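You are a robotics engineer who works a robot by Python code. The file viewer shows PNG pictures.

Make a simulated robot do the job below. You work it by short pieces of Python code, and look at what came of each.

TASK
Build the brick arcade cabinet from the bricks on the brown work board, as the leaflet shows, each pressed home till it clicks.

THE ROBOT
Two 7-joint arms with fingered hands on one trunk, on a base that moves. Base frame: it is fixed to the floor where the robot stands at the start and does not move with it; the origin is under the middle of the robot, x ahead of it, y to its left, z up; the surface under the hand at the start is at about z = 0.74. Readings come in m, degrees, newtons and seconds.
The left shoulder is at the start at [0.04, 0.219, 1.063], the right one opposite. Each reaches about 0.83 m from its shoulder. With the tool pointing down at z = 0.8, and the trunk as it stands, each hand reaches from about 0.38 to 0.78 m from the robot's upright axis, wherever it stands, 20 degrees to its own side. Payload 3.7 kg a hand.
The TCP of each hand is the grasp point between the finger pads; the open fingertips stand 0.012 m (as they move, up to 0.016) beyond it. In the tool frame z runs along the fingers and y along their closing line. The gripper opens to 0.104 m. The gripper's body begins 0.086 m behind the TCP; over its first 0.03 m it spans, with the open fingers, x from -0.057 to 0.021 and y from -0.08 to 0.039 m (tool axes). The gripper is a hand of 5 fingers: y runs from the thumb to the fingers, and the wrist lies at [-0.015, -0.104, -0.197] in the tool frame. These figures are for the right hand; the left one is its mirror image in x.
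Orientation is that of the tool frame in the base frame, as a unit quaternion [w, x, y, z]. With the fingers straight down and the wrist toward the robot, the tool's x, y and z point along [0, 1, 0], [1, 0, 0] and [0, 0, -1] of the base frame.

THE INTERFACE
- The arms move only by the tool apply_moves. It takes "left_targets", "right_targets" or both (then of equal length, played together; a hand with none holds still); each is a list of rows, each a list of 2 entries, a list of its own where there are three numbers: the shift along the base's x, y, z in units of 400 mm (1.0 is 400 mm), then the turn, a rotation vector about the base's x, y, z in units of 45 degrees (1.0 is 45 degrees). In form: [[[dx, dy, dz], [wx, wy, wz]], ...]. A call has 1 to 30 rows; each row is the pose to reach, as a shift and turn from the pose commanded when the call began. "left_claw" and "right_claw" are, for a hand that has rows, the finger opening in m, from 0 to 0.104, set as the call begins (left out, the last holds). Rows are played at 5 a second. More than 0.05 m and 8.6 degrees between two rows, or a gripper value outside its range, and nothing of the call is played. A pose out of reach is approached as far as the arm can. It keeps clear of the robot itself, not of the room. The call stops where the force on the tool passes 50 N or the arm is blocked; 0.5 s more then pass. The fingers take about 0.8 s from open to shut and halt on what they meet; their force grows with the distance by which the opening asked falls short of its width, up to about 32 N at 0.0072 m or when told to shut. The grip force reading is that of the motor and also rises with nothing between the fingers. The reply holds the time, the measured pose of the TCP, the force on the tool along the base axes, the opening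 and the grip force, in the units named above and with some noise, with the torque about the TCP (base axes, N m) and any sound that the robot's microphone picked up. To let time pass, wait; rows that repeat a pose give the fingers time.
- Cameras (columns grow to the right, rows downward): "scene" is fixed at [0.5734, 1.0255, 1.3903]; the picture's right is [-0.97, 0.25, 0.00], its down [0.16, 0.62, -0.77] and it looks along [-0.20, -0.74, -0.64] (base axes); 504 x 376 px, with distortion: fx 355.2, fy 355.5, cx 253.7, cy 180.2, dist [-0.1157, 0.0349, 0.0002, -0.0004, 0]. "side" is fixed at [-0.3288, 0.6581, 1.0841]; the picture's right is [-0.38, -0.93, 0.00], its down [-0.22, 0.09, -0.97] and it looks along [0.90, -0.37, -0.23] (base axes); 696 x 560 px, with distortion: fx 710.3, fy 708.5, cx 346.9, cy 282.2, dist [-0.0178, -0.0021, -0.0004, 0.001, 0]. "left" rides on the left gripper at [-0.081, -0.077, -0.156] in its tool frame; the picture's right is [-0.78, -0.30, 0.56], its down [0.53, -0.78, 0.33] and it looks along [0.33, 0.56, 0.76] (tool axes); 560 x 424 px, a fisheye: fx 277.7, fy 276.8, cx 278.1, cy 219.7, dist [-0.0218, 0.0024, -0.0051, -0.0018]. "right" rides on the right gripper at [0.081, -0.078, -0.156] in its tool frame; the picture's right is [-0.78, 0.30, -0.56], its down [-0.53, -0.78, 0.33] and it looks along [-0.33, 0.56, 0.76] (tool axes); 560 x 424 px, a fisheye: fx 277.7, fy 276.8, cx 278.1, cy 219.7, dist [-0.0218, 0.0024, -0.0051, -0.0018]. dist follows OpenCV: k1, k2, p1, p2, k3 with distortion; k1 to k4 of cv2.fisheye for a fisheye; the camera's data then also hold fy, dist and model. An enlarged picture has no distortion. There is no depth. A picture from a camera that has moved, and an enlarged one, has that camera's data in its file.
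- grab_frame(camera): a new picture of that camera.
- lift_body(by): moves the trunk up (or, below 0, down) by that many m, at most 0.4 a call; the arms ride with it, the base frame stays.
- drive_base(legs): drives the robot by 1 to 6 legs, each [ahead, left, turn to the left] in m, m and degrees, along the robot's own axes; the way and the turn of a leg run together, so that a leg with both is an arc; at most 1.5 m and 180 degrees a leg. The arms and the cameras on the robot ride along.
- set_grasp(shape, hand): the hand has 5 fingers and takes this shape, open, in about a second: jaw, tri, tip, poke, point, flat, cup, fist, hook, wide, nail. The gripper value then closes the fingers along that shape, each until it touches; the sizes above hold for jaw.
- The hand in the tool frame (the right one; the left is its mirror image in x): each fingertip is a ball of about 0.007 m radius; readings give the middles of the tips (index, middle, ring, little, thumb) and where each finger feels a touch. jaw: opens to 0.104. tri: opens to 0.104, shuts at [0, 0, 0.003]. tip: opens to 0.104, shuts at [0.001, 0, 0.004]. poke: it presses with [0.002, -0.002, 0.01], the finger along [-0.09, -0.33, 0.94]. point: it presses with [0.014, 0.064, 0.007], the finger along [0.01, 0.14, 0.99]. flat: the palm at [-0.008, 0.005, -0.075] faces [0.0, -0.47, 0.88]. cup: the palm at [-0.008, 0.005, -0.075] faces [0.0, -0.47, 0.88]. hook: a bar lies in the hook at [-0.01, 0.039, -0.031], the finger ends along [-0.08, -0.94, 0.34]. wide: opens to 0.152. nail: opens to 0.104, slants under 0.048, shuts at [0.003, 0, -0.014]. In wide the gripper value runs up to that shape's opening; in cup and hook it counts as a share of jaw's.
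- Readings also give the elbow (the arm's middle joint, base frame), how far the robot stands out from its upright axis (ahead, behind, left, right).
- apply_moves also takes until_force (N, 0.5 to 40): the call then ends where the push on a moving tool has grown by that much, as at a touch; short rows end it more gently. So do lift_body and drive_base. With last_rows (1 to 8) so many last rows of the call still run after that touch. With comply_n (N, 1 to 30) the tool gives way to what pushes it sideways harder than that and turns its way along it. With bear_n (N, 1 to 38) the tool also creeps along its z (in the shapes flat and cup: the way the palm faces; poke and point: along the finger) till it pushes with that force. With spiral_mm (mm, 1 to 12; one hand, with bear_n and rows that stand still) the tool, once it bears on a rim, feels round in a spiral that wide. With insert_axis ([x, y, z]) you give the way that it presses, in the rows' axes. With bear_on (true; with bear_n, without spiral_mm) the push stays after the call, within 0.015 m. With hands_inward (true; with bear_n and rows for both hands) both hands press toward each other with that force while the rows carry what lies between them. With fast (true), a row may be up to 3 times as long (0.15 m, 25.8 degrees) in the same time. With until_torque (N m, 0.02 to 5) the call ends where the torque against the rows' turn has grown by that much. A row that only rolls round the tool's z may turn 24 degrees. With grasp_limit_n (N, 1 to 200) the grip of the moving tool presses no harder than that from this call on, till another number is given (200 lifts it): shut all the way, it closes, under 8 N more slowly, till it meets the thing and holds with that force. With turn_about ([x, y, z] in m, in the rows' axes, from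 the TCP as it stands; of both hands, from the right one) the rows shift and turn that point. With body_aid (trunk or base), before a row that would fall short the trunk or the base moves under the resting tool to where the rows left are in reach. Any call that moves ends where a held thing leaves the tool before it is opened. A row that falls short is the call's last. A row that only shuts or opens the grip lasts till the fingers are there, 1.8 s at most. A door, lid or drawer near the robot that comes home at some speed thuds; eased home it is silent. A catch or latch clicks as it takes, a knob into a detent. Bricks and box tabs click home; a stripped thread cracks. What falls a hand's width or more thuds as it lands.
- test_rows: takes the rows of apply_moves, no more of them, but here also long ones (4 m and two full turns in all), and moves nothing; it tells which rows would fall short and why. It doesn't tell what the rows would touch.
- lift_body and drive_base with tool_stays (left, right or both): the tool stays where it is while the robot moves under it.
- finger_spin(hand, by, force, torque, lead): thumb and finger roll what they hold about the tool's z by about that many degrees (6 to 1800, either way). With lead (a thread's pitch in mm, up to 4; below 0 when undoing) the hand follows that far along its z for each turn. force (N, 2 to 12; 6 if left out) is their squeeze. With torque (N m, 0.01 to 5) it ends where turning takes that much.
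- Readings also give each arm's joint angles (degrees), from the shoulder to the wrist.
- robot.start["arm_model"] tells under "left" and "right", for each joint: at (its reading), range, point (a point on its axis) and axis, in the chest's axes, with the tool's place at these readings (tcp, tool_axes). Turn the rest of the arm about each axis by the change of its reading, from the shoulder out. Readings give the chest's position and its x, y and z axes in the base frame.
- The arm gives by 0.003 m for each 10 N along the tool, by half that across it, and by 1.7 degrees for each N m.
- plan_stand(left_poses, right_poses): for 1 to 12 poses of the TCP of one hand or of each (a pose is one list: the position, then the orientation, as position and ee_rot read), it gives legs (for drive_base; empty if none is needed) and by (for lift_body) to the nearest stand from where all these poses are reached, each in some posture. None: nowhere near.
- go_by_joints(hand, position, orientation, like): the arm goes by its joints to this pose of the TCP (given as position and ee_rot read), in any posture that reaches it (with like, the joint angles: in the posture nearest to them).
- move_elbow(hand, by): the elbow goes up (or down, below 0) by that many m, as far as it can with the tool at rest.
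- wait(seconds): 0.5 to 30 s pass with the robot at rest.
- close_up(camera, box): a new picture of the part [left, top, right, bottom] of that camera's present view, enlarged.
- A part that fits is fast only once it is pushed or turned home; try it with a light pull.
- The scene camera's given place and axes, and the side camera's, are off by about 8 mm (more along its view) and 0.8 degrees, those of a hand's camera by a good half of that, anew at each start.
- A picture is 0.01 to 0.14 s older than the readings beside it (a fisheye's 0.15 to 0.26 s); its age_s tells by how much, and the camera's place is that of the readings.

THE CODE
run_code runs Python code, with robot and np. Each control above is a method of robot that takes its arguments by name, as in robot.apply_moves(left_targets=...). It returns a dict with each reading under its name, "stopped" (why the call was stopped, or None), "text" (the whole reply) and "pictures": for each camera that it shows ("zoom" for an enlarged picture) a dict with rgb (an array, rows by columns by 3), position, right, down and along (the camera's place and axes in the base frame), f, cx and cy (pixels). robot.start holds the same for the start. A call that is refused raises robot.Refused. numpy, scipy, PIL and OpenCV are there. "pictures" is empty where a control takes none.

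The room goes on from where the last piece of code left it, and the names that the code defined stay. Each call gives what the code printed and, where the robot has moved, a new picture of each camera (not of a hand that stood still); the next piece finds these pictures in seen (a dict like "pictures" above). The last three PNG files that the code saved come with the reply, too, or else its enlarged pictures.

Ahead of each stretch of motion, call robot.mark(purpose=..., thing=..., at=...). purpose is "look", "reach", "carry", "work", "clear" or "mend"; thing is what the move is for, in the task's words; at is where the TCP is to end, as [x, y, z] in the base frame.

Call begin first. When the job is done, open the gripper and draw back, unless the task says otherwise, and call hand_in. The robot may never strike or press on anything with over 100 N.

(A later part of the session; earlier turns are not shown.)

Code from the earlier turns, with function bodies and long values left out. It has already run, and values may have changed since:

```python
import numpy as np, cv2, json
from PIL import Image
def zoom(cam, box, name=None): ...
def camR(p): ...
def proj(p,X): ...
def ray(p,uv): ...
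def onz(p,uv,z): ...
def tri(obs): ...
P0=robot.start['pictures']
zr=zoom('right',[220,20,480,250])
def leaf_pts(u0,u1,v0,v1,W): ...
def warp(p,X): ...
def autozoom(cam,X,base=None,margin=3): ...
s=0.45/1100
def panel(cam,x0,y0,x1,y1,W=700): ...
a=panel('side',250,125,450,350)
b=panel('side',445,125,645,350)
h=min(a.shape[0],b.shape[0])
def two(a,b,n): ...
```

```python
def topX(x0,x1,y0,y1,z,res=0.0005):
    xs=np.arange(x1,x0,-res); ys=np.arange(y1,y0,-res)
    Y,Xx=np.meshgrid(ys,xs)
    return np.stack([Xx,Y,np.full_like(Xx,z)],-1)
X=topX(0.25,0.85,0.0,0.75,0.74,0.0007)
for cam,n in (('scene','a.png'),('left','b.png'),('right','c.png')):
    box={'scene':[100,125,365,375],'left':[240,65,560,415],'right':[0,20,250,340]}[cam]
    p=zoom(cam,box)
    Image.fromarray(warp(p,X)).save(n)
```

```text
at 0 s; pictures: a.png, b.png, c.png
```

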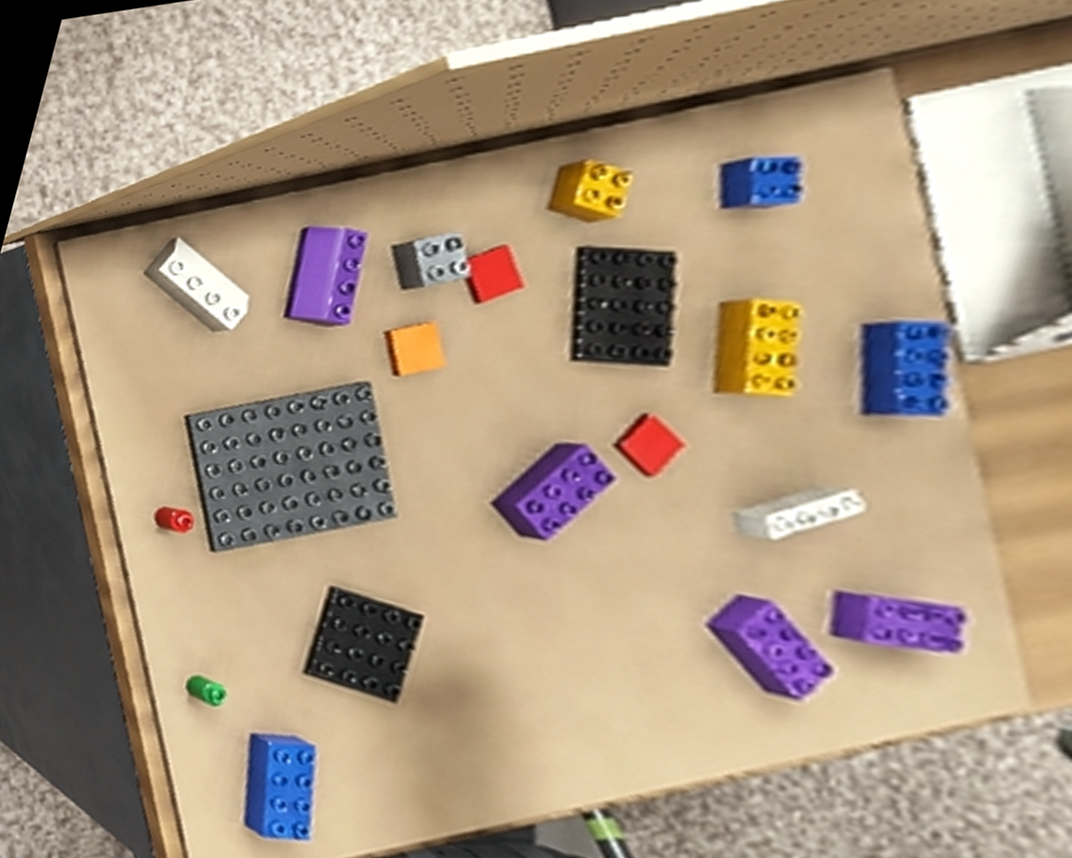

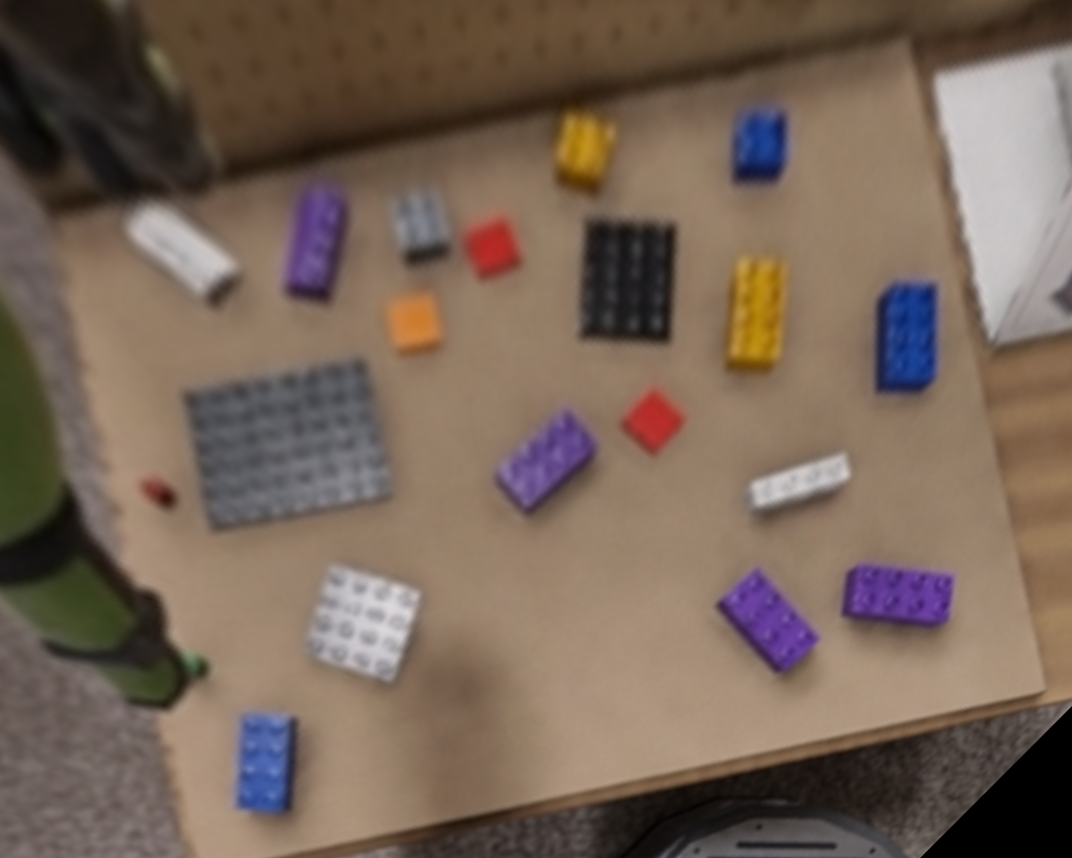

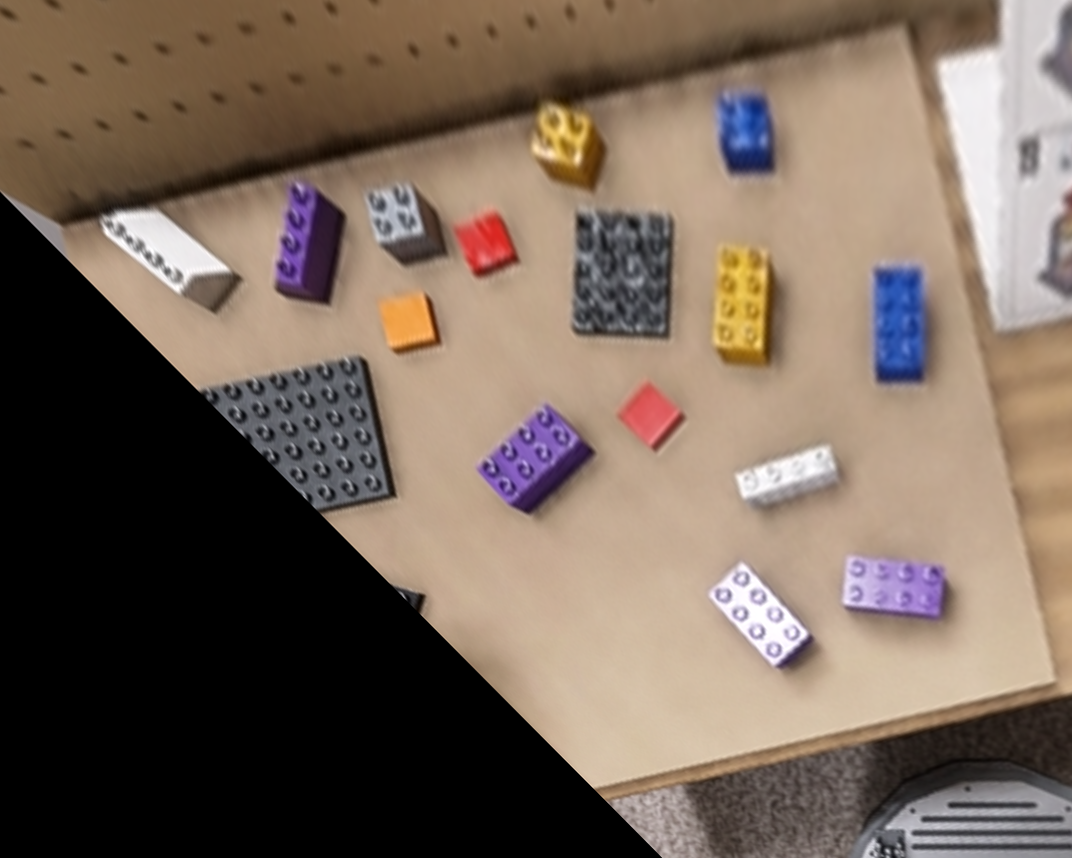

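```python
import time, os
print(os.cpu_count())
src = r'''
import numpy as np, cv2
from scipy.spatial.transform import Rotation as Rot
from scipy.optimize import least_squares
from scipy.ndimage import map_coordinates, gaussian_filter
DIM=dict(p=0.016,gap=0.0002,hb=0.0192,hp=0.0064,rs=0.0048,hs=0.0036,ri=0.003,lip=0.005,rr=0.0078)
def Rz(a): 
    c,s=np.cos(a),np.sin(a); return np.array([[c,-s,0],[s,c,0],[0,0,1.]])
class Part:
    def __init__(s,name,kind,nx,ny,x,y,yaw,z=0.74):
        s.name,s.kind,s.nx,s.ny=name,kind,nx,ny
        s.t=np.array([x,y,z],float); s.R=Rz(np.radians(yaw))
    @property
    def yaw(s): return np.degrees(np.arctan2(s.R[1,0],s.R[0,0]))
    def h(s,D=None):
        D=D or DIM
        return D['hp'] if s.kind in('plate','tile') else D['hb']
    def studs(s,D=None):
        D=D or DIM; p=D['p']
        if s.kind=='tile': return np.zeros((0,2))
        js=[0] if s.kind=='slope' else range(s.ny)   # slope: studs at local -y, slope falls toward +y
        return np.array([[(i-(s.nx-1)/2)*p,(j-(s.ny-1)/2)*p] for i in range(s.nx) for j in js])
    def profile(s,D=None):
        D=D or DIM; b=s.ny*D['p']/2-D['gap']; h=s.h(D)
        if s.kind=='slope': return np.array([[-b,0],[b,0],[b,D['lip']],[D.get('sy',0.0),h],[-b,h]])
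        return np.array([[-b,0],[b,0],[b,h],[-b,h]])
    def planes(s,D=None):
        D=D or DIM; a=s.nx*D['p']/2-D['gap']; pr=s.profile(D)
        if s.kind=='round':
            an=np.arange(16)*np.pi/8
            N=[[np.cos(t),np.sin(t),0] for t in an]+[[0,0,1],[0,0,-1]]; d=[D['rr']*0.98]*16+[s.h(D),0]
            return np.array(N,float),np.array(d)
        N=[[1,0,0],[-1,0,0]]; d=[a,a]
        for i in range(len(pr)):
            e=pr[(i+1)%len(pr)]-pr[i]; n=np.array([e[1],-e[0]]); n/=np.linalg.norm(n)
            N.append([0,n[0],n[1]]); d.append(n@pr[i])
        return np.array(N,float),np.array(d)
    def samples(s,camloc,D=None,step=0.002):
        # local points, tangents, type (0 body edge,1 stud rim,2 stud side, 3 stud hole, 4 bottom edge)
        D=D or DIM; P=[];T=[];K=[]; h=s.h(D)
        def seg(A,B,k,n):
            A=np.array(A,float);B=np.array(B,float)
            for u in (np.arange(n)+1)/(n+1): P.append(A+(B-A)*u);T.append((B-A)/np.linalg.norm(B-A));K.append(k)
        def circ(c,r,z,k,n):
            for t in np.arange(n)*2*np.pi/n:
                P.append([c[0]+r*np.cos(t),c[1]+r*np.sin(t),z]);T.append([-np.sin(t),np.cos(t),0]);K.append(k)
        def sil(c,r,z0,z1,k,n):
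            v=camloc[:2]-np.array(c); L=np.linalg.norm(v); a0=np.arctan2(v[1],v[0]); da=np.arccos(min(r/L,1))
            for t in(a0+da,a0-da):
                q=[c[0]+r*np.cos(t),c[1]+r*np.sin(t)]; seg(q+[z0],q+[z1],k,n)
        if s.kind=='round':
            circ([0,0],D['rr'],h,0,24); circ([0,0],D['rr'],0,4,24); sil([0,0],D['rr'],0,h,0,9)
        else:
            a=s.nx*D['p']/2-D['gap']; pr=s.profile(D); pr0=s.profile(DIM0)
            for i in range(len(pr)):
                j=(i+1)%len(pr)
                seg([-a,*pr[i]],[a,*pr[i]],4 if pr[i][1]==0 else 0,int(s.nx*0.016/step)-1)
                n=max(2,int(np.linalg.norm(pr0[j]-pr0[i])/step)-1)
                for x in(-a,a): seg([x,*pr[i]],[x,*pr[j]],4 if i==0 else 0,n)
        for c in s.studs(D):
            circ(c,D['rs'],h+D['hs'],1,12); circ(c,D['rs'],h,2,12); sil(c,D['rs'],h,h+D['hs'],2,1); circ(c,D['ri'],h+D['hs'],3,8)
        return np.array(P),np.array(T),np.array(K)
    def world(s,P): return P@s.R.T+s.t
    def corners(s):
        a=s.nx*0.008;b=s.ny*0.008;h=s.h()+0.004
        return s.world(np.array([[x,y,z] for x in(-a,a) for y in(-b,b) for z in(0,h)]))
    def blocks(s,X,C,eps=0.00025):
        # are the segments X->C blocked by this part?
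        x=(X-s.t)@s.R; d=(C-X)@s.R; N,dd=s.planes()
        num=(dd-eps*0.4)[None]-x@N.T; den=d@N.T
        with np.errstate(all='ignore'):
            tt=num/den
        lo=np.where(den<0,tt,-np.inf).max(1); hi=np.where(den>0,tt,np.inf).min(1)
        out=(np.maximum(lo,0)<np.minimum(hi,1))&~((den==0)&(num<0)).any(1)
        S=s.studs()
        if len(S):
            h=s.h(); r=DIM['rs']-eps
            t0=(h-0.001-x[:,2])/d[:,2]; t1=(h+DIM['hs']-eps*0.4-x[:,2])/d[:,2]
            a=np.maximum(np.minimum(t0,t1),0); b=np.minimum(np.maximum(t0,t1),1)
            q=S[None]-x[:,None,:2]; tc=(q*d[:,None,:2]).sum(2)/(d[:,:2]**2).sum(1)[:,None]
            tc=np.clip(tc,a[:,None],np.maximum(a,b)[:,None])
            dist=np.linalg.norm(q-tc[...,None]*d[:,None,:2],axis=2)
            out|=(dist<r).any(1)&(a<b)
        return out
DIM0=dict(DIM)
def camR(p): return np.array([p['right'],p['down'],p['along']],float)
def orthoR(R):
    U,_,V=np.linalg.svd(R); return U@V
def withpose(p,C,R):
    q=dict(p); q['position']=C; q['right'],q['down'],q['along']=R; return q
def corr(p,d):
    # d: shift (camera axes, m) and turn (camera axes, rad)
    R=orthoR(camR(p)); return withpose(p,np.asarray(p['position'])+d[:3]@R, Rot.from_rotvec(d[3:]).as_matrix().T@R)
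def pin(p,X):
    c=(X-np.asarray(p['position']))@camR(p).T
    return np.stack([p['f']*c[...,0]/c[...,2]+p['cx'],p.get('fy',p['f'])*c[...,1]/c[...,2]+p['cy']],-1)
def visible(part,p,others,kinds=(0,1,2,3,4),occl=None):
    C=np.asarray(p['position']); cl=(C-part.t)@part.R
    P,T,K=part.samples(cl); X=part.world(P); ok=np.isin(K,kinds)&~part.blocks(X,C)
    for o in others:
        if o is part or np.linalg.norm(o.t-part.t)>0.2: continue
        ok&=~o.blocks(X,C)
    if occl is not None: ok&=~occl(X,C)
    uv=pin(p,X); H,W=p['rgb'].shape[:2]
    ok&=(uv[:,0]>6)&(uv[:,0]<W-6)&(uv[:,1]>6)&(uv[:,1]<H-6)
    t=pin(p,X+T@part.R.T*1e-4)-uv; L=np.linalg.norm(t,axis=1); t/=L[:,None]
    return dict(idx=np.where(ok)[0],P=P[ok],K=K[ok],uv=uv[ok],t=t[ok],n=np.stack([-t[ok,1],t[ok,0]],1),cl=cl)
def grads(p,sig=1.0):
    key='g%.1f'%sig
    if key not in p:
        im=np.sqrt(p['rgb'].astype(np.float32)+4)*16
        im=cv2.GaussianBlur(im,(0,0),sig)
        p[key]=(cv2.Sobel(im,cv2.CV_32F,1,0,ksize=3)/8,cv2.Sobel(im,cv2.CV_32F,0,1,ksize=3)/8)
    return p[key]
def samp(g,uv):
    sh=uv.shape[:-1]; u=uv.reshape(-1,2).astype(np.float32); n=len(u); m=-(-n//1000)*1000
    u=np.vstack([u,np.zeros((m-n,2),np.float32)]).reshape(-1,1000,2)
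    return cv2.remap(g,u[...,0].copy(),u[...,1].copy(),cv2.INTER_LINEAR).reshape(-1,3)[:n].reshape(sh+(3,))
def search(p0,v,rng,sig=1.0,thr=1.5):
    gx,gy=grads(p0,sig); o=np.arange(-rng,rng+0.01,0.5)
    w=np.where(np.isin(v['K'],(0,4)),2.0,0.7)
    acc=0
    for k in(-1,0,1):
        q=v['uv'][:,None]+o[None,:,None]*v['n'][:,None]+(k*w)[:,None,None]*v['t'][:,None]
        acc=acc+samp(gx,q)*v['n'][:,None,0:1]+samp(gy,q)*v['n'][:,None,1:2]
    g=np.linalg.norm(acc/3,axis=2)
    pk=np.zeros_like(g,bool); pk[:,1:-1]=(g[:,1:-1]>=g[:,:-2])&(g[:,1:-1]>=g[:,2:])
    sc=np.where(pk,np.sqrt(g)*np.exp(-0.5*(o/(0.7*rng))**2),0)
    j=np.clip(sc.argmax(1),1,len(o)-2); i=np.arange(len(j))
    a,b,c=g[i,j-1],g[i,j],g[i,j+1]
    off=o[j]+0.5*np.clip(0.5*(a-c)/np.minimum(a-2*b+c,-1e-6),-1,1)
    ok=(sc.max(1)>0)&(b>thr)
    return off,b,ok
def coarse(p0,v,rng,sig=1.5,stepp=2):
    gx,gy=grads(p0,sig); o=np.arange(-rng,rng+1,stepp); S=np.stack(np.meshgrid(o,o),-1).reshape(-1,2)
    sel=np.arange(len(v['uv']))[::max(1,len(v['uv'])//250)]
    q=v['uv'][sel][None]+S[:,None]; n=v['n'][sel]
    g=np.linalg.norm(samp(gx,q)*n[None,:,0:1]+samp(gy,q)*n[None,:,1:2],axis=2)
    sc=np.sqrt(g).mean(1); return S[sc.argmax()],sc.max()
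def overlay(p,vs,scale=1):
    im=cv2.resize(p['rgb'],None,fx=scale,fy=scale,interpolation=cv2.INTER_CUBIC) if scale!=1 else p['rgb'].copy()
    for v in vs:
        for (u,w),t in zip(v['uv'],v['t']):
            a=((np.array([u,w])+0.5)*scale-0.5); 
            cv2.circle(im,(int(a[0]*16),int(a[1]*16)),14,(0,255,80),-1,cv2.LINE_AA,4)
    return im
'''
open('bm.py','w').write(src); exec(src)
def uv2(u,v): return 0.85-v*0.0007, 0.75-u*0.0007
L=[('base','plate',8,6,290,442,101),('wslope','slope',4,2,190,262,-132),('pslope','slope',4,2,314,250,-10),('grey','brick',2,2,420,237,10),
('redA','tile',2,2,492,248,20),('orange','tile',2,2,414,324,8),('y22','brick',2,2,582,163,-14),('b22','brick',2,2,752,156,3),
('k45','plate',5,4,626,279,-3),('y24','brick',4,2,750,321,-2),('blueA','brick',4,2,900,341,0),('redB','tile',2,2,653,421,42),
('p1','brick',4,2,545,467,-44),('w14','brick',4,1,793,488,107),('p2','brick',4,2,762,621,38),('p3','brick',4,2,889,595,86),
('k44','plate',4,4,365,622,-18),('blueB','brick',4,2,271,760,0),('rred','round',1,1,166,497,0),('rgreen','round',1,1,200,667,0)]
parts={n:Part(n,k,a,b,*uv2(u,v),yaw) for n,k,a,b,u,v,yaw in L}
t0=time.time()
shots=[]
def shoot(cam,X,base,minbox,margin=6):
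    uv=proj(base,X); lo=uv.min(0)-margin; hi=uv.max(0)+margin
    H,W=base['rgb'].shape[:2]; c=(lo+hi)/2
    if not(0<c[0]<W and 0<c[1]<H): return None
    h=np.maximum((hi-lo)/2,minbox/2)
    try: return zoom(cam,[max(c[0]-h[0],0),max(c[1]-h[1],0),min(c[0]+h[0],W),min(c[1]+h[1],H)])
    except robot.Refused as e: print(cam,e); return None
for cam,mb in (('scene',84),('side',116),('left',80),('right',80)):
    for n,pt in parts.items():
        p=shoot(cam,pt.corners(),P0[cam],mb,12)
        if p is not None: shots.append(dict(cam=cam,part=n,p=p))
print(len(shots),time.time()-t0)
def sheet(ims,cols,size=330):
    out=[]
    for im in ims:
        sc=size/max(im.shape[:2]); r=cv2.resize(im,None,fx=sc,fy=sc,interpolation=cv2.INTER_AREA)
        c=np.zeros((size,size,3),np.uint8); c[:r.shape[0],:r.shape[1]]=r[:size,:size]; out.append(c)
    while len(out)%cols: out.append(np.zeros((size,size,3),np.uint8))
    return np.vstack([np.hstack(out[i:i+cols]) for i in range(0,len(out),cols)])
ims=[overlay(s_['p'],[visible(parts[s_['part']],s_['p'],parts.values())]) for s_ in shots if s_['part'] in('wslope','y24','k45')]
Image.fromarray(sheet(ims,3,420)).save('a.png')
```

```text
2
76 48.12216377258301
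at 0 s; pictures: a.png
```

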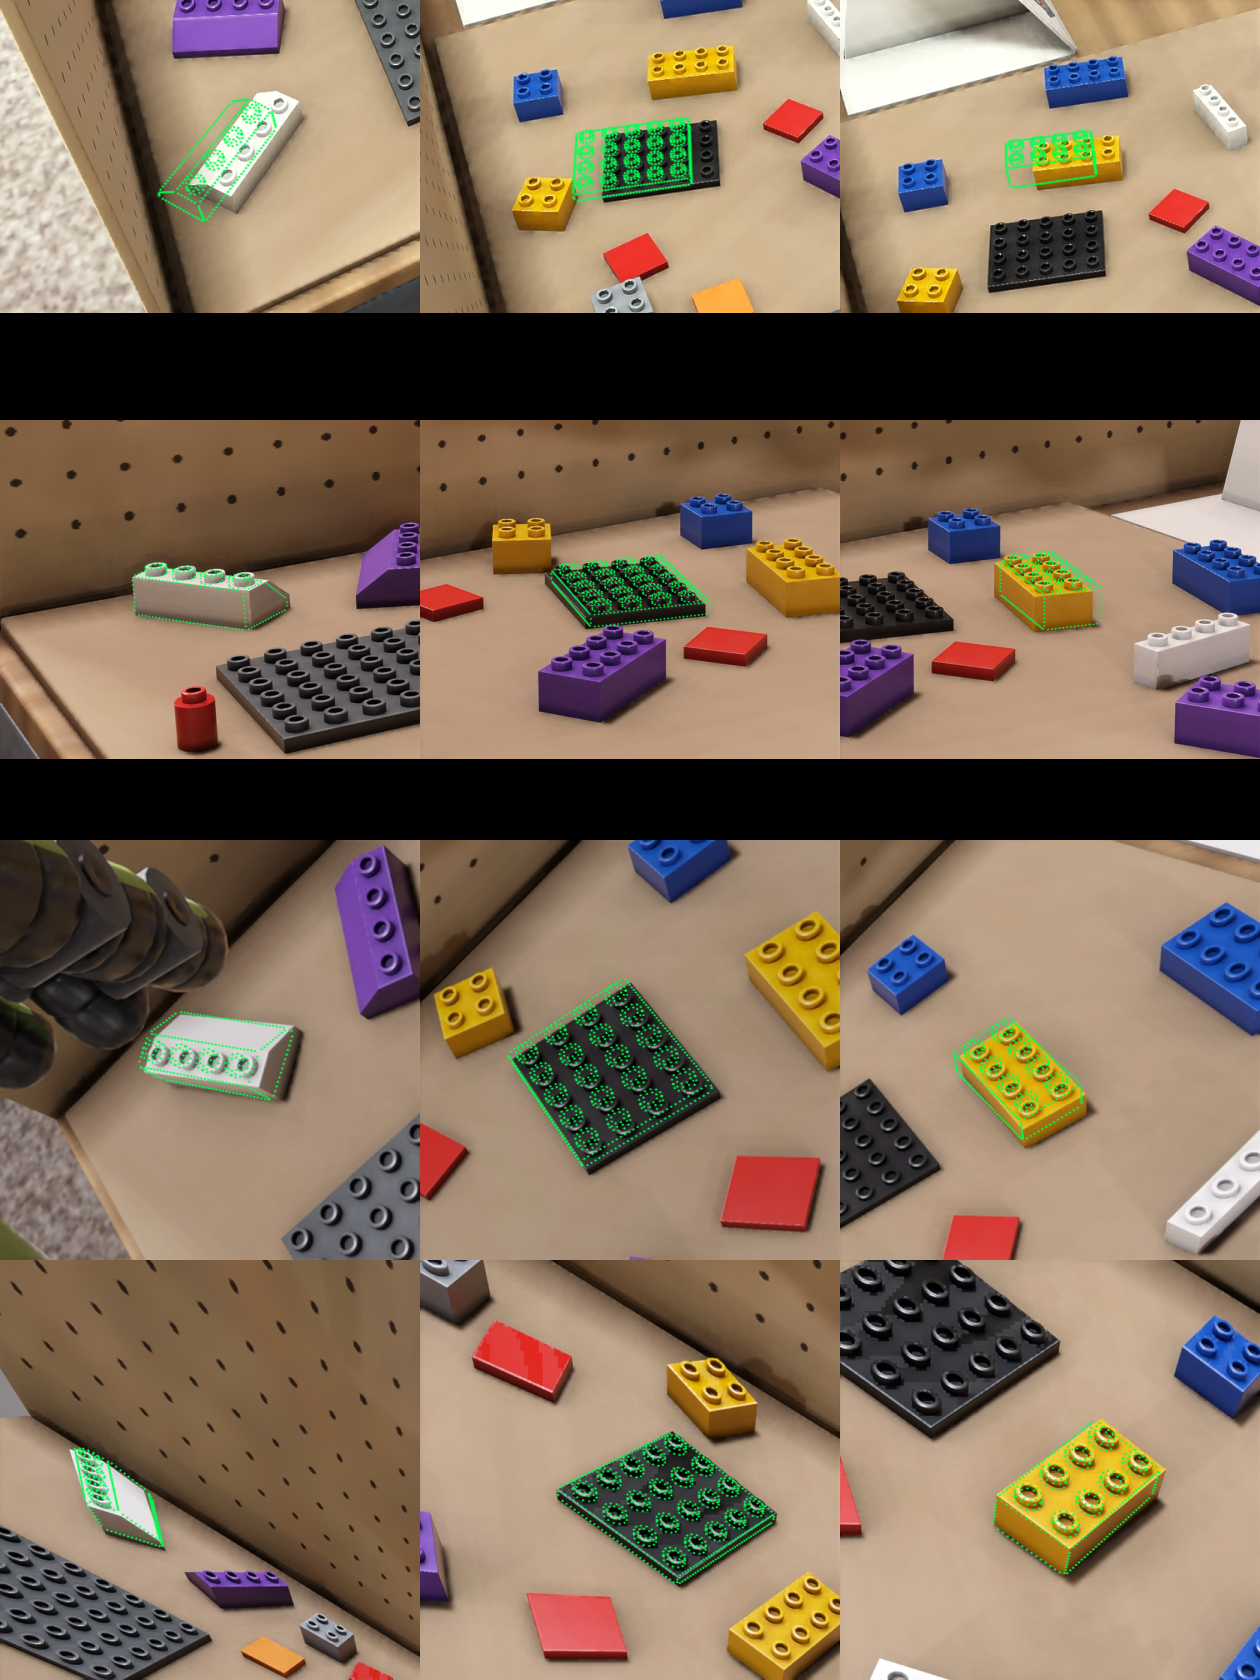

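```python
cams=['scene','side','left','right']
CD={c:np.zeros(6) for c in cams}
obs=[]
for s_ in shots:
    pt=parts[s_['part']]; p=s_['p']; v=visible(pt,p,parts.values(),kinds=(0,1,4))
    if len(v['uv'])<20: continue
    sh,sc=coarse(p,v,100 if s_['cam']=='scene' else 30,sig=2.0)
    s_['sh']=sh
    obs.append((s_,pt.world(v['P'].mean(0)),pin(p,pt.world(v['P'].mean(0)))+sh,v['P'].mean(0)))
for c in cams: print(c,[(s_['part'],*map(int,s_['sh'])) for s_,*_ in obs if s_['cam']==c])
names=list(parts)
def res(x):
    r=[]
    for s_,X,uv,Pl in obs:
        i=names.index(s_['part']); ci=cams.index(s_['cam'])
        r.append((pin(corr(s_['p'],x[ci*6:ci*6+6]),X+np.array([x[25+2*i],x[26+2*i],x[24]]))-uv)/2)
    pri=np.concatenate([[.006]*3,[.01]*3]*2+[[.003]*3,[.005]*3]*2)
    return np.concatenate(r+[x[:24]/pri,x[24:]/0.01])
o=least_squares(res,np.zeros(25+40),loss='cauchy',x_scale=0.001)
x=o.x; print(np.round(x[:24].reshape(4,6)*1000,1),x[24]); print(np.round(np.median(abs(o.fun[:2*len(obs)]))*2,2))
for ci,c in enumerate(cams): CD[c]=x[ci*6:ci*6+6].copy()
for i,n in enumerate(names): parts[n].t+=np.array([x[25+2*i],x[26+2*i],x[24]])
```

```text
scene [('base', 32, 0), ('wslope', 36, -8), ('pslope', 40, -8), ('grey', 36, -2), ('redA', 36, 0), ('orange', 34, 0), ('y22', 40, 2), ('b22', 36, 4), ('k45', 34, 4), ('y24', 32, 4), ('blueA', 32, 6), ('redB', 30, 4), ('p1', 30, 4), ('w14', 28, 8), ('p2', 28, 4), ('p3', 26, 6), ('k44', 30, 2), ('blueB', 26, -2), ('rred', 30, -4), ('rgreen', 28, 0)]
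side [('base', -6, 2), ('wslope', 2, 0), ('pslope', 2, 2), ('grey', -4, 2), ('redA', -8, 4), ('orange', -6, 2), ('y22', -10, 6), ('b22', -10, 6), ('k45', -10, 4), ('y24', -12, 4), ('blueA', -18, 4), ('redB', -12, 2), ('p1', -12, -2), ('w14', -22, 0), ('p2', -12, -4), ('p3', -14, 0), ('k44', -6, -6), ('blueB', 8, -12), ('rred', 2, -4), ('rgreen', 2, -8)]
left [('base', 8, 14), ('wslope', 14, 2), ('pslope', 12, 12), ('grey', 14, 8), ('redA', 10, 10), ('orange', 10, 10), ('y22', 10, 12), ('b22', 10, 6), ('k45', 10, 10), ('y24', 8, 10), ('blueA', 4, 8), ('redB', 6, 10), ('p1', 12, 10), ('w14', -2, 8), ('p2', 6, 8), ('p3', 6, 8), ('k44', 6, 12), ('blueB', 10, 8), ('rred', 10, 8), ('rgreen', 2, 6)]
right [('base', 0, 6), ('wslope', -4, 0), ('pslope', -2, 4), ('grey', 0, 4), ('redA', 0, 2), ('orange', 0, 2), ('y22', -6, -2), ('b22', 6, -2), ('k45', 4, 4), ('y24', 2, 0), ('blueA', 6, -4), ('redB', 8, 2), ('p1', 2, 2), ('w14', 10, -6), ('p2', 20, 4), ('p3', 24, 4)]
[[ -1.3   0.4  -3.2   4.  -17.1  -0.4]
 [ -0.2   5.2  -2.8   6.    4.1  -1.4]
 [ -0.3  -3.6   0.6  -2.2  -1.1  -5.5]
 [ -2.5  -3.1  -0.5 -10.3  -1.6   5.1]] 0.0003514223664796977
0.48
at 0 s; pictures: none, as the robot has not moved
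```

```python
from scipy.sparse import lil_matrix
dk=['p','gap','hb','hp','rs','hs','ri','lip','rr']
def gn(fun,x0,steps,it=4,c=1.0,nrob=None):
    x=x0.copy()
    for _ in range(it):
        r=fun(x); J=np.stack([(fun(x+np.eye(len(x))[i]*steps[i])-r)/steps[i] for i in range(len(x))],1)
        w=np.ones(len(r)); n=nrob or len(r); w[:n]=1/(1+(r[:n]/c)**2)
        H=J.T@(J*w[:,None]); x-=np.linalg.solve(H,J.T@(w*r))
    return x,fun(x),H
def bundle0(rng,freedim):
    # linearised joint fit
    nP=len(names); N=24+1+3*nP+len(dk); rows=[];rs=[];ks=[];cs=[]
    for s_ in shots:
        pt=parts[s_['part']]; ci=cams.index(s_['cam']); i=names.index(s_['part']); d=CD[s_['cam']]
        p=corr(s_['p'],d); v=visible(pt,p,parts.values())
        if len(v['uv'])<20: continue
        off,g,ok=search(s_['p'],v,rng); n=v['n']; X=pt.world(v['P']); J=np.zeros((len(X),N))
        f=lambda pp,XX:((pin(pp,XX)-v['uv'])*n).sum(1)
        for k in range(6): e=np.zeros(6); e[k]=1e-5; J[:,ci*6+k]=f(corr(s_['p'],d+e),X)/1e-5
        J[:,24]=f(p,X+[0,0,1e-5])/1e-5; J[:,25+3*i]=f(p,X+[1e-5,0,0])/1e-5; J[:,26+3*i]=f(p,X+[0,1e-5,0])/1e-5
        if pt.kind!='round': J[:,27+3*i]=f(p,(X-pt.t)@Rz(1e-4).T+pt.t)/1e-4
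        if freedim:
            for k,key in enumerate(dk):
                D=dict(DIM); D[key]+=1e-5; J[:,25+3*nP+k]=f(p,pt.world(pt.samples(v['cl'],D)[0][v['idx']]))/1e-5
        wk=np.array([1,0.7,0.4,0.4,0.4])[v['K']]
        rows.append((J*wk[:,None])[ok]); rs.append((off*wk)[ok]); ks.append(v['K'][ok]); cs.append(off[ok])
    J=np.vstack(rows); r=np.concatenate(rs); wk=np.array([1,0.7,0.4,0.4,0.4])[np.concatenate(ks)]
    pri=np.concatenate([[.005]*3,[.008]*3]*2+[[.003]*3,[.004]*3]*2+[[0.01],[0.05]*(3*nP),[1e-6],[0.001]*(len(dk)-1)])/4
    x0=np.concatenate([CD[c] for c in cams]+[np.zeros(N-24)]); x=np.zeros(N)
    for _ in range(6):
        e=(r-J@x)/wk; w=1/(1+(e/max(0.7,rng/5))**2)
        x=np.linalg.solve(J.T@(J*w[:,None])+np.diag(1/pri**2),J.T@(w*r)-x0/pri**2)
    for ci,c in enumerate(cams): CD[c]=CD[c]+x[ci*6:ci*6+6]
    for i,n in enumerate(names):
        parts[n].t+=np.array([x[25+3*i],x[26+3*i],x[24]]); parts[n].R=Rz(x[27+3*i])@parts[n].R
    if freedim:
        for k,key in enumerate(dk): DIM[key]+=x[25+3*nP+k]
    print(rng,len(r),np.median(abs(e)).round(2),{k:round(v*1000,2) for k,v in DIM.items()})
for rng,fd in((8,0),(6,0),(5,1),(4,1),(3,1),(3,1),(2.5,1),(2.5,1)): bundle0(rng,fd)
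for c in cams: print(c,np.round(CD[c]*1000,1))
for n,pt in parts.items(): print(n,np.round(pt.t,4),round(pt.yaw,1))
def crop_ov(p,pts,others=None,scale=2,m=15,occl=None):
    vs=[visible(pt,p,others or parts.values(),occl=occl) for pt in pts]; uv=np.vstack([v['uv'] for v in vs])
    lo=np.maximum(uv.min(0)-m,0)*scale; hi=(uv.max(0)+m)*scale
    return overlay(p,vs,scale)[int(lo[1]):int(hi[1]),int(lo[0]):int(hi[0])]
ims=[crop_ov(corr(s_['p'],CD[s_['cam']]),[parts[s_['part']]],scale=3) for s_ in shots if s_['part'] in('pslope','p1','rgreen') and s_['cam']!='right']
Image.fromarray(sheet(ims,3,400)).save('a.png')
```

```text
8 27218 0.95 {'p': 16.0, 'gap': 0.2, 'hb': 19.2, 'hp': 6.4, 'rs': 4.8, 'hs': 3.6, 'ri': 3.0, 'lip': 5.0, 'rr': 7.8}
6 27319 0.65 {'p': 16.0, 'gap': 0.2, 'hb': 19.2, 'hp': 6.4, 'rs': 4.8, 'hs': 3.6, 'ri': 3.0, 'lip': 5.0, 'rr': 7.8}
5 27252 0.41 {'p': np.float64(16.0), 'gap': np.float64(0.26), 'hb': np.float64(18.86), 'hp': np.float64(6.05), 'rs': np.float64(4.55), 'hs': np.float64(4.05), 'ri': np.float64(2.88), 'lip': np.float64(6.69), 'rr': np.float64(7.67)}
4 26949 0.37 {'p': np.float64(16.0), 'gap': np.float64(0.26), 'hb': np.float64(18.85), 'hp': np.float64(6.04), 'rs': np.float64(4.56), 'hs': np.float64(4.13), 'ri': np.float64(2.82), 'lip': np.float64(6.82), 'rr': np.float64(7.66)}
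3 26413 0.34 {'p': np.float64(16.0), 'gap': np.float64(0.26), 'hb': np.float64(18.85), 'hp': np.float64(6.04), 'rs': np.float64(4.6), 'hs': np.float64(4.17), 'ri': np.float64(2.81), 'lip': np.float64(6.78), 'rr': np.float64(7.66)}
3 26358 0.33 {'p': np.float64(16.0), 'gap': np.float64(0.26), 'hb': np.float64(18.84), 'hp': np.float64(6.04), 'rs': np.float64(4.62), 'hs': np.float64(4.18), 'ri': np.float64(2.8), 'lip': np.float64(6.77), 'rr': np.float64(7.66)}
2.5 25953 0.32 {'p': np.float64(16.0), 'gap': np.float64(0.26), 'hb': np.float64(18.84), 'hp': np.float64(6.05), 'rs': np.float64(4.63), 'hs': np.float64(4.2), 'ri': np.float64(2.8), 'lip': np.float64(6.76), 'rr': np.float64(7.66)}
2.5 25928 0.32 {'p': np.float64(16.0), 'gap': np.float64(0.26), 'hb': np.float64(18.84), 'hp': np.float64(6.05), 'rs': np.float64(4.63), 'hs': np.float64(4.2), 'ri': np.float64(2.8), 'lip': np.float64(6.76), 'rr': np.float64(7.66)}
scene [  0.1  -3.2   4.8   6.3 -14.3  -0.4]
side [-0.9  0.4  2.2  5.9  6.5 -2.1]
left [ 0.6 -2.2 -1.3 -3.3  0.6 -5.9]
right [-3.9 -1.1 -1.3 -6.5 -6.5  6.7]
base [0.5324 0.5427 0.7478] 101.4
wslope [0.6571 0.6093 0.7478] -129.4
pslope [0.6635 0.5242 0.7478] -11.1
grey [0.6745 0.4518 0.7478] 13.2
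redA [0.6668 0.4035 0.7478] 21.5
orange [0.6147 0.4568 0.7478] 12.2
y22 [0.7238 0.3422 0.7478] -16.8
b22 [0.731  0.224  0.7478] 1.4
k45 [0.6457 0.3112 0.7478] -2.8
y24 [0.6171 0.2263 0.7478] -4.2
blueA [0.6042 0.1239 0.7478] -0.3
redB [0.5496 0.293  0.7478] 47.3
p1 [0.5179 0.3666 0.7478] -47.9
w14 [0.5048 0.198  0.7478] 107.4
p2 [0.4124 0.2168 0.7478] 42.3
p3 [0.4305 0.1286 0.7478] 83.5
k44 [0.4102 0.4912 0.7478] -17.2
blueB [0.315  0.5536 0.7478] -3.5
rred [0.4957 0.6271 0.7478] 0.0
rgreen [0.3794 0.6043 0.7478] 0.0
at 0 s; pictures: a.png
```

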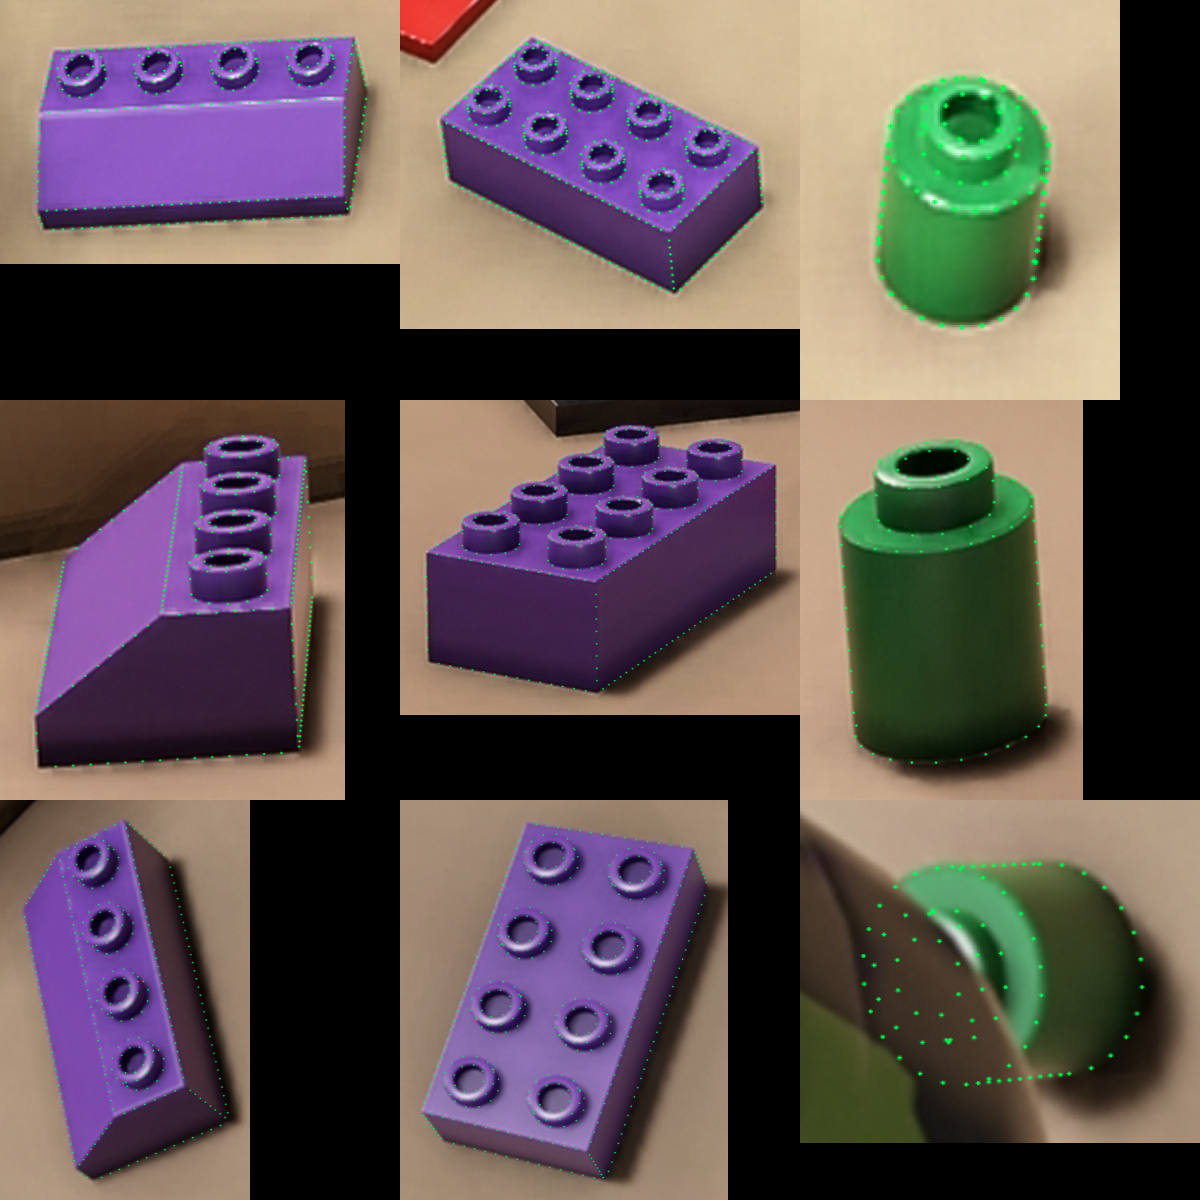

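```python
DIM.update(p=0.016,gap=0.00026,hb=0.01885,hp=0.00605,rs=0.00463,hs=0.0042,ri=0.0028,lip=0.0067,rr=0.00766)
pa=zoom('scene',[270,130,420,300],'a.png')
pb=zoom('right',[20,300,220,424],'b.png')
pc=zoom('scene',[150,0,504,260],'c.png')
```

```text
at 0 s; pictures: a.png, b.png, c.png
```

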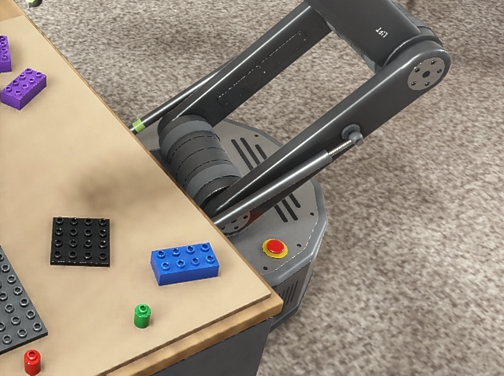

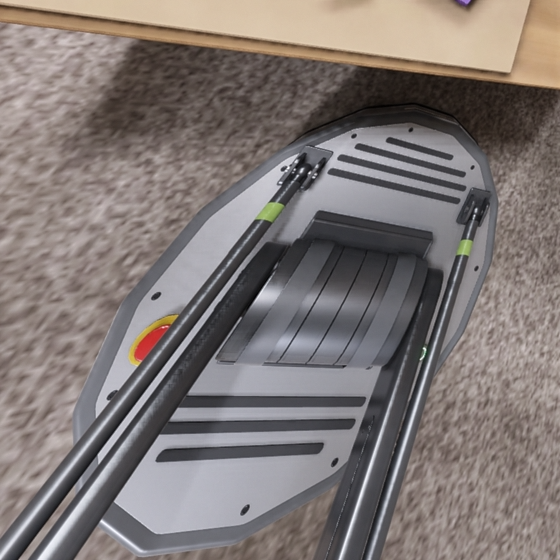

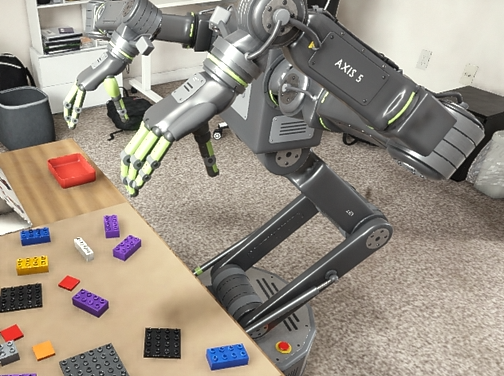

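```python
pa_=corr(pa,CD['scene']); pb_=corr(pb,CD['right'])
Xe,e=tri([(pa_,(274,245)),(pb_,(155,345))]); print('estop',Xe,e)
zt=Xe[2]-0.02
for uv in [(381,105),(300,138),(210,205),(130,290),(85,385),(80,470),(135,548),(470,125),(497,200),(485,280)]:
    q=onz(pb_,uv,zt); print(uv,q.round(3),np.hypot(*q[:2]).round(3))
ZB=0.7478
cs=corr(P0['scene'],CD['scene']); cd=corr(P0['side'],CD['side']); cr=corr(P0['right'],CD['right']); cl=corr(P0['left'],CD['left'])
print('table corner',onz(pa_,(281,303),0.742), 'board corner', onz(pa_,(268,298),ZB))
print('front edge',onz(pb_,(0,22),0.742),onz(pb_,(559,87),0.742))
print('board back',onz(cs,(152,359),ZB),onz(cr,(243,102),ZB), onz(cl,(415,70),ZB), onz(cl,(243,236),ZB))
print('peg top-left',tri([(cs,(89,252)),(cd,(4,137))]))
print('peg top-right',tri([(cs,(58,33)),(corr(zr,CD['right']),(433,333))]))
zoom('scene',[40,180,220,376],'a.png')
```

```text
estop [-0.07436992  0.18457095  0.2571013 ] [array([ 0.5, -0.2]), array([ 1. , -1.2])]
(381, 105) [0.25  0.117 0.237] 0.276
(300, 138) [0.167 0.203 0.237] 0.263
(210, 205) [0.061 0.248 0.237] 0.256
(130, 290) [-0.036  0.257  0.237] 0.26
(85, 385) [-0.121  0.225  0.237] 0.255
(80, 470) [-0.187  0.168  0.237] 0.251
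(135, 548) [-0.248  0.061  0.237] 0.255
(470, 125) [ 0.265 -0.074  0.237] 0.275
(497, 200) [ 0.148 -0.212  0.237] 0.258
(485, 280) [ 0.022 -0.257  0.237] 0.258
table corner [0.23170221 0.61443692 0.742     ] board corner [0.24466323 0.60916347 0.7478    ]
front edge [0.28736753 0.33202726 0.742     ] [ 0.37397888 -0.04608186  0.742     ]
board back [0.68923472 0.70786948 0.7478    ] [0.81765006 0.11835995 0.7478    ] [0.80761514 0.11379083 0.7478    ] [0.6832897  0.70164537 0.7478    ]
peg top-left (array([0.70263367, 0.71201395, 1.0582333 ]), [array([0.3, 1.3]), array([ 0.9, -0.9])])
peg top-right (array([ 0.92695364, -0.3111246 ,  1.05698841]), [array([-0.1, -0.5]), array([-1.7,  0.5])])
at 0 s; pictures: a.png
```

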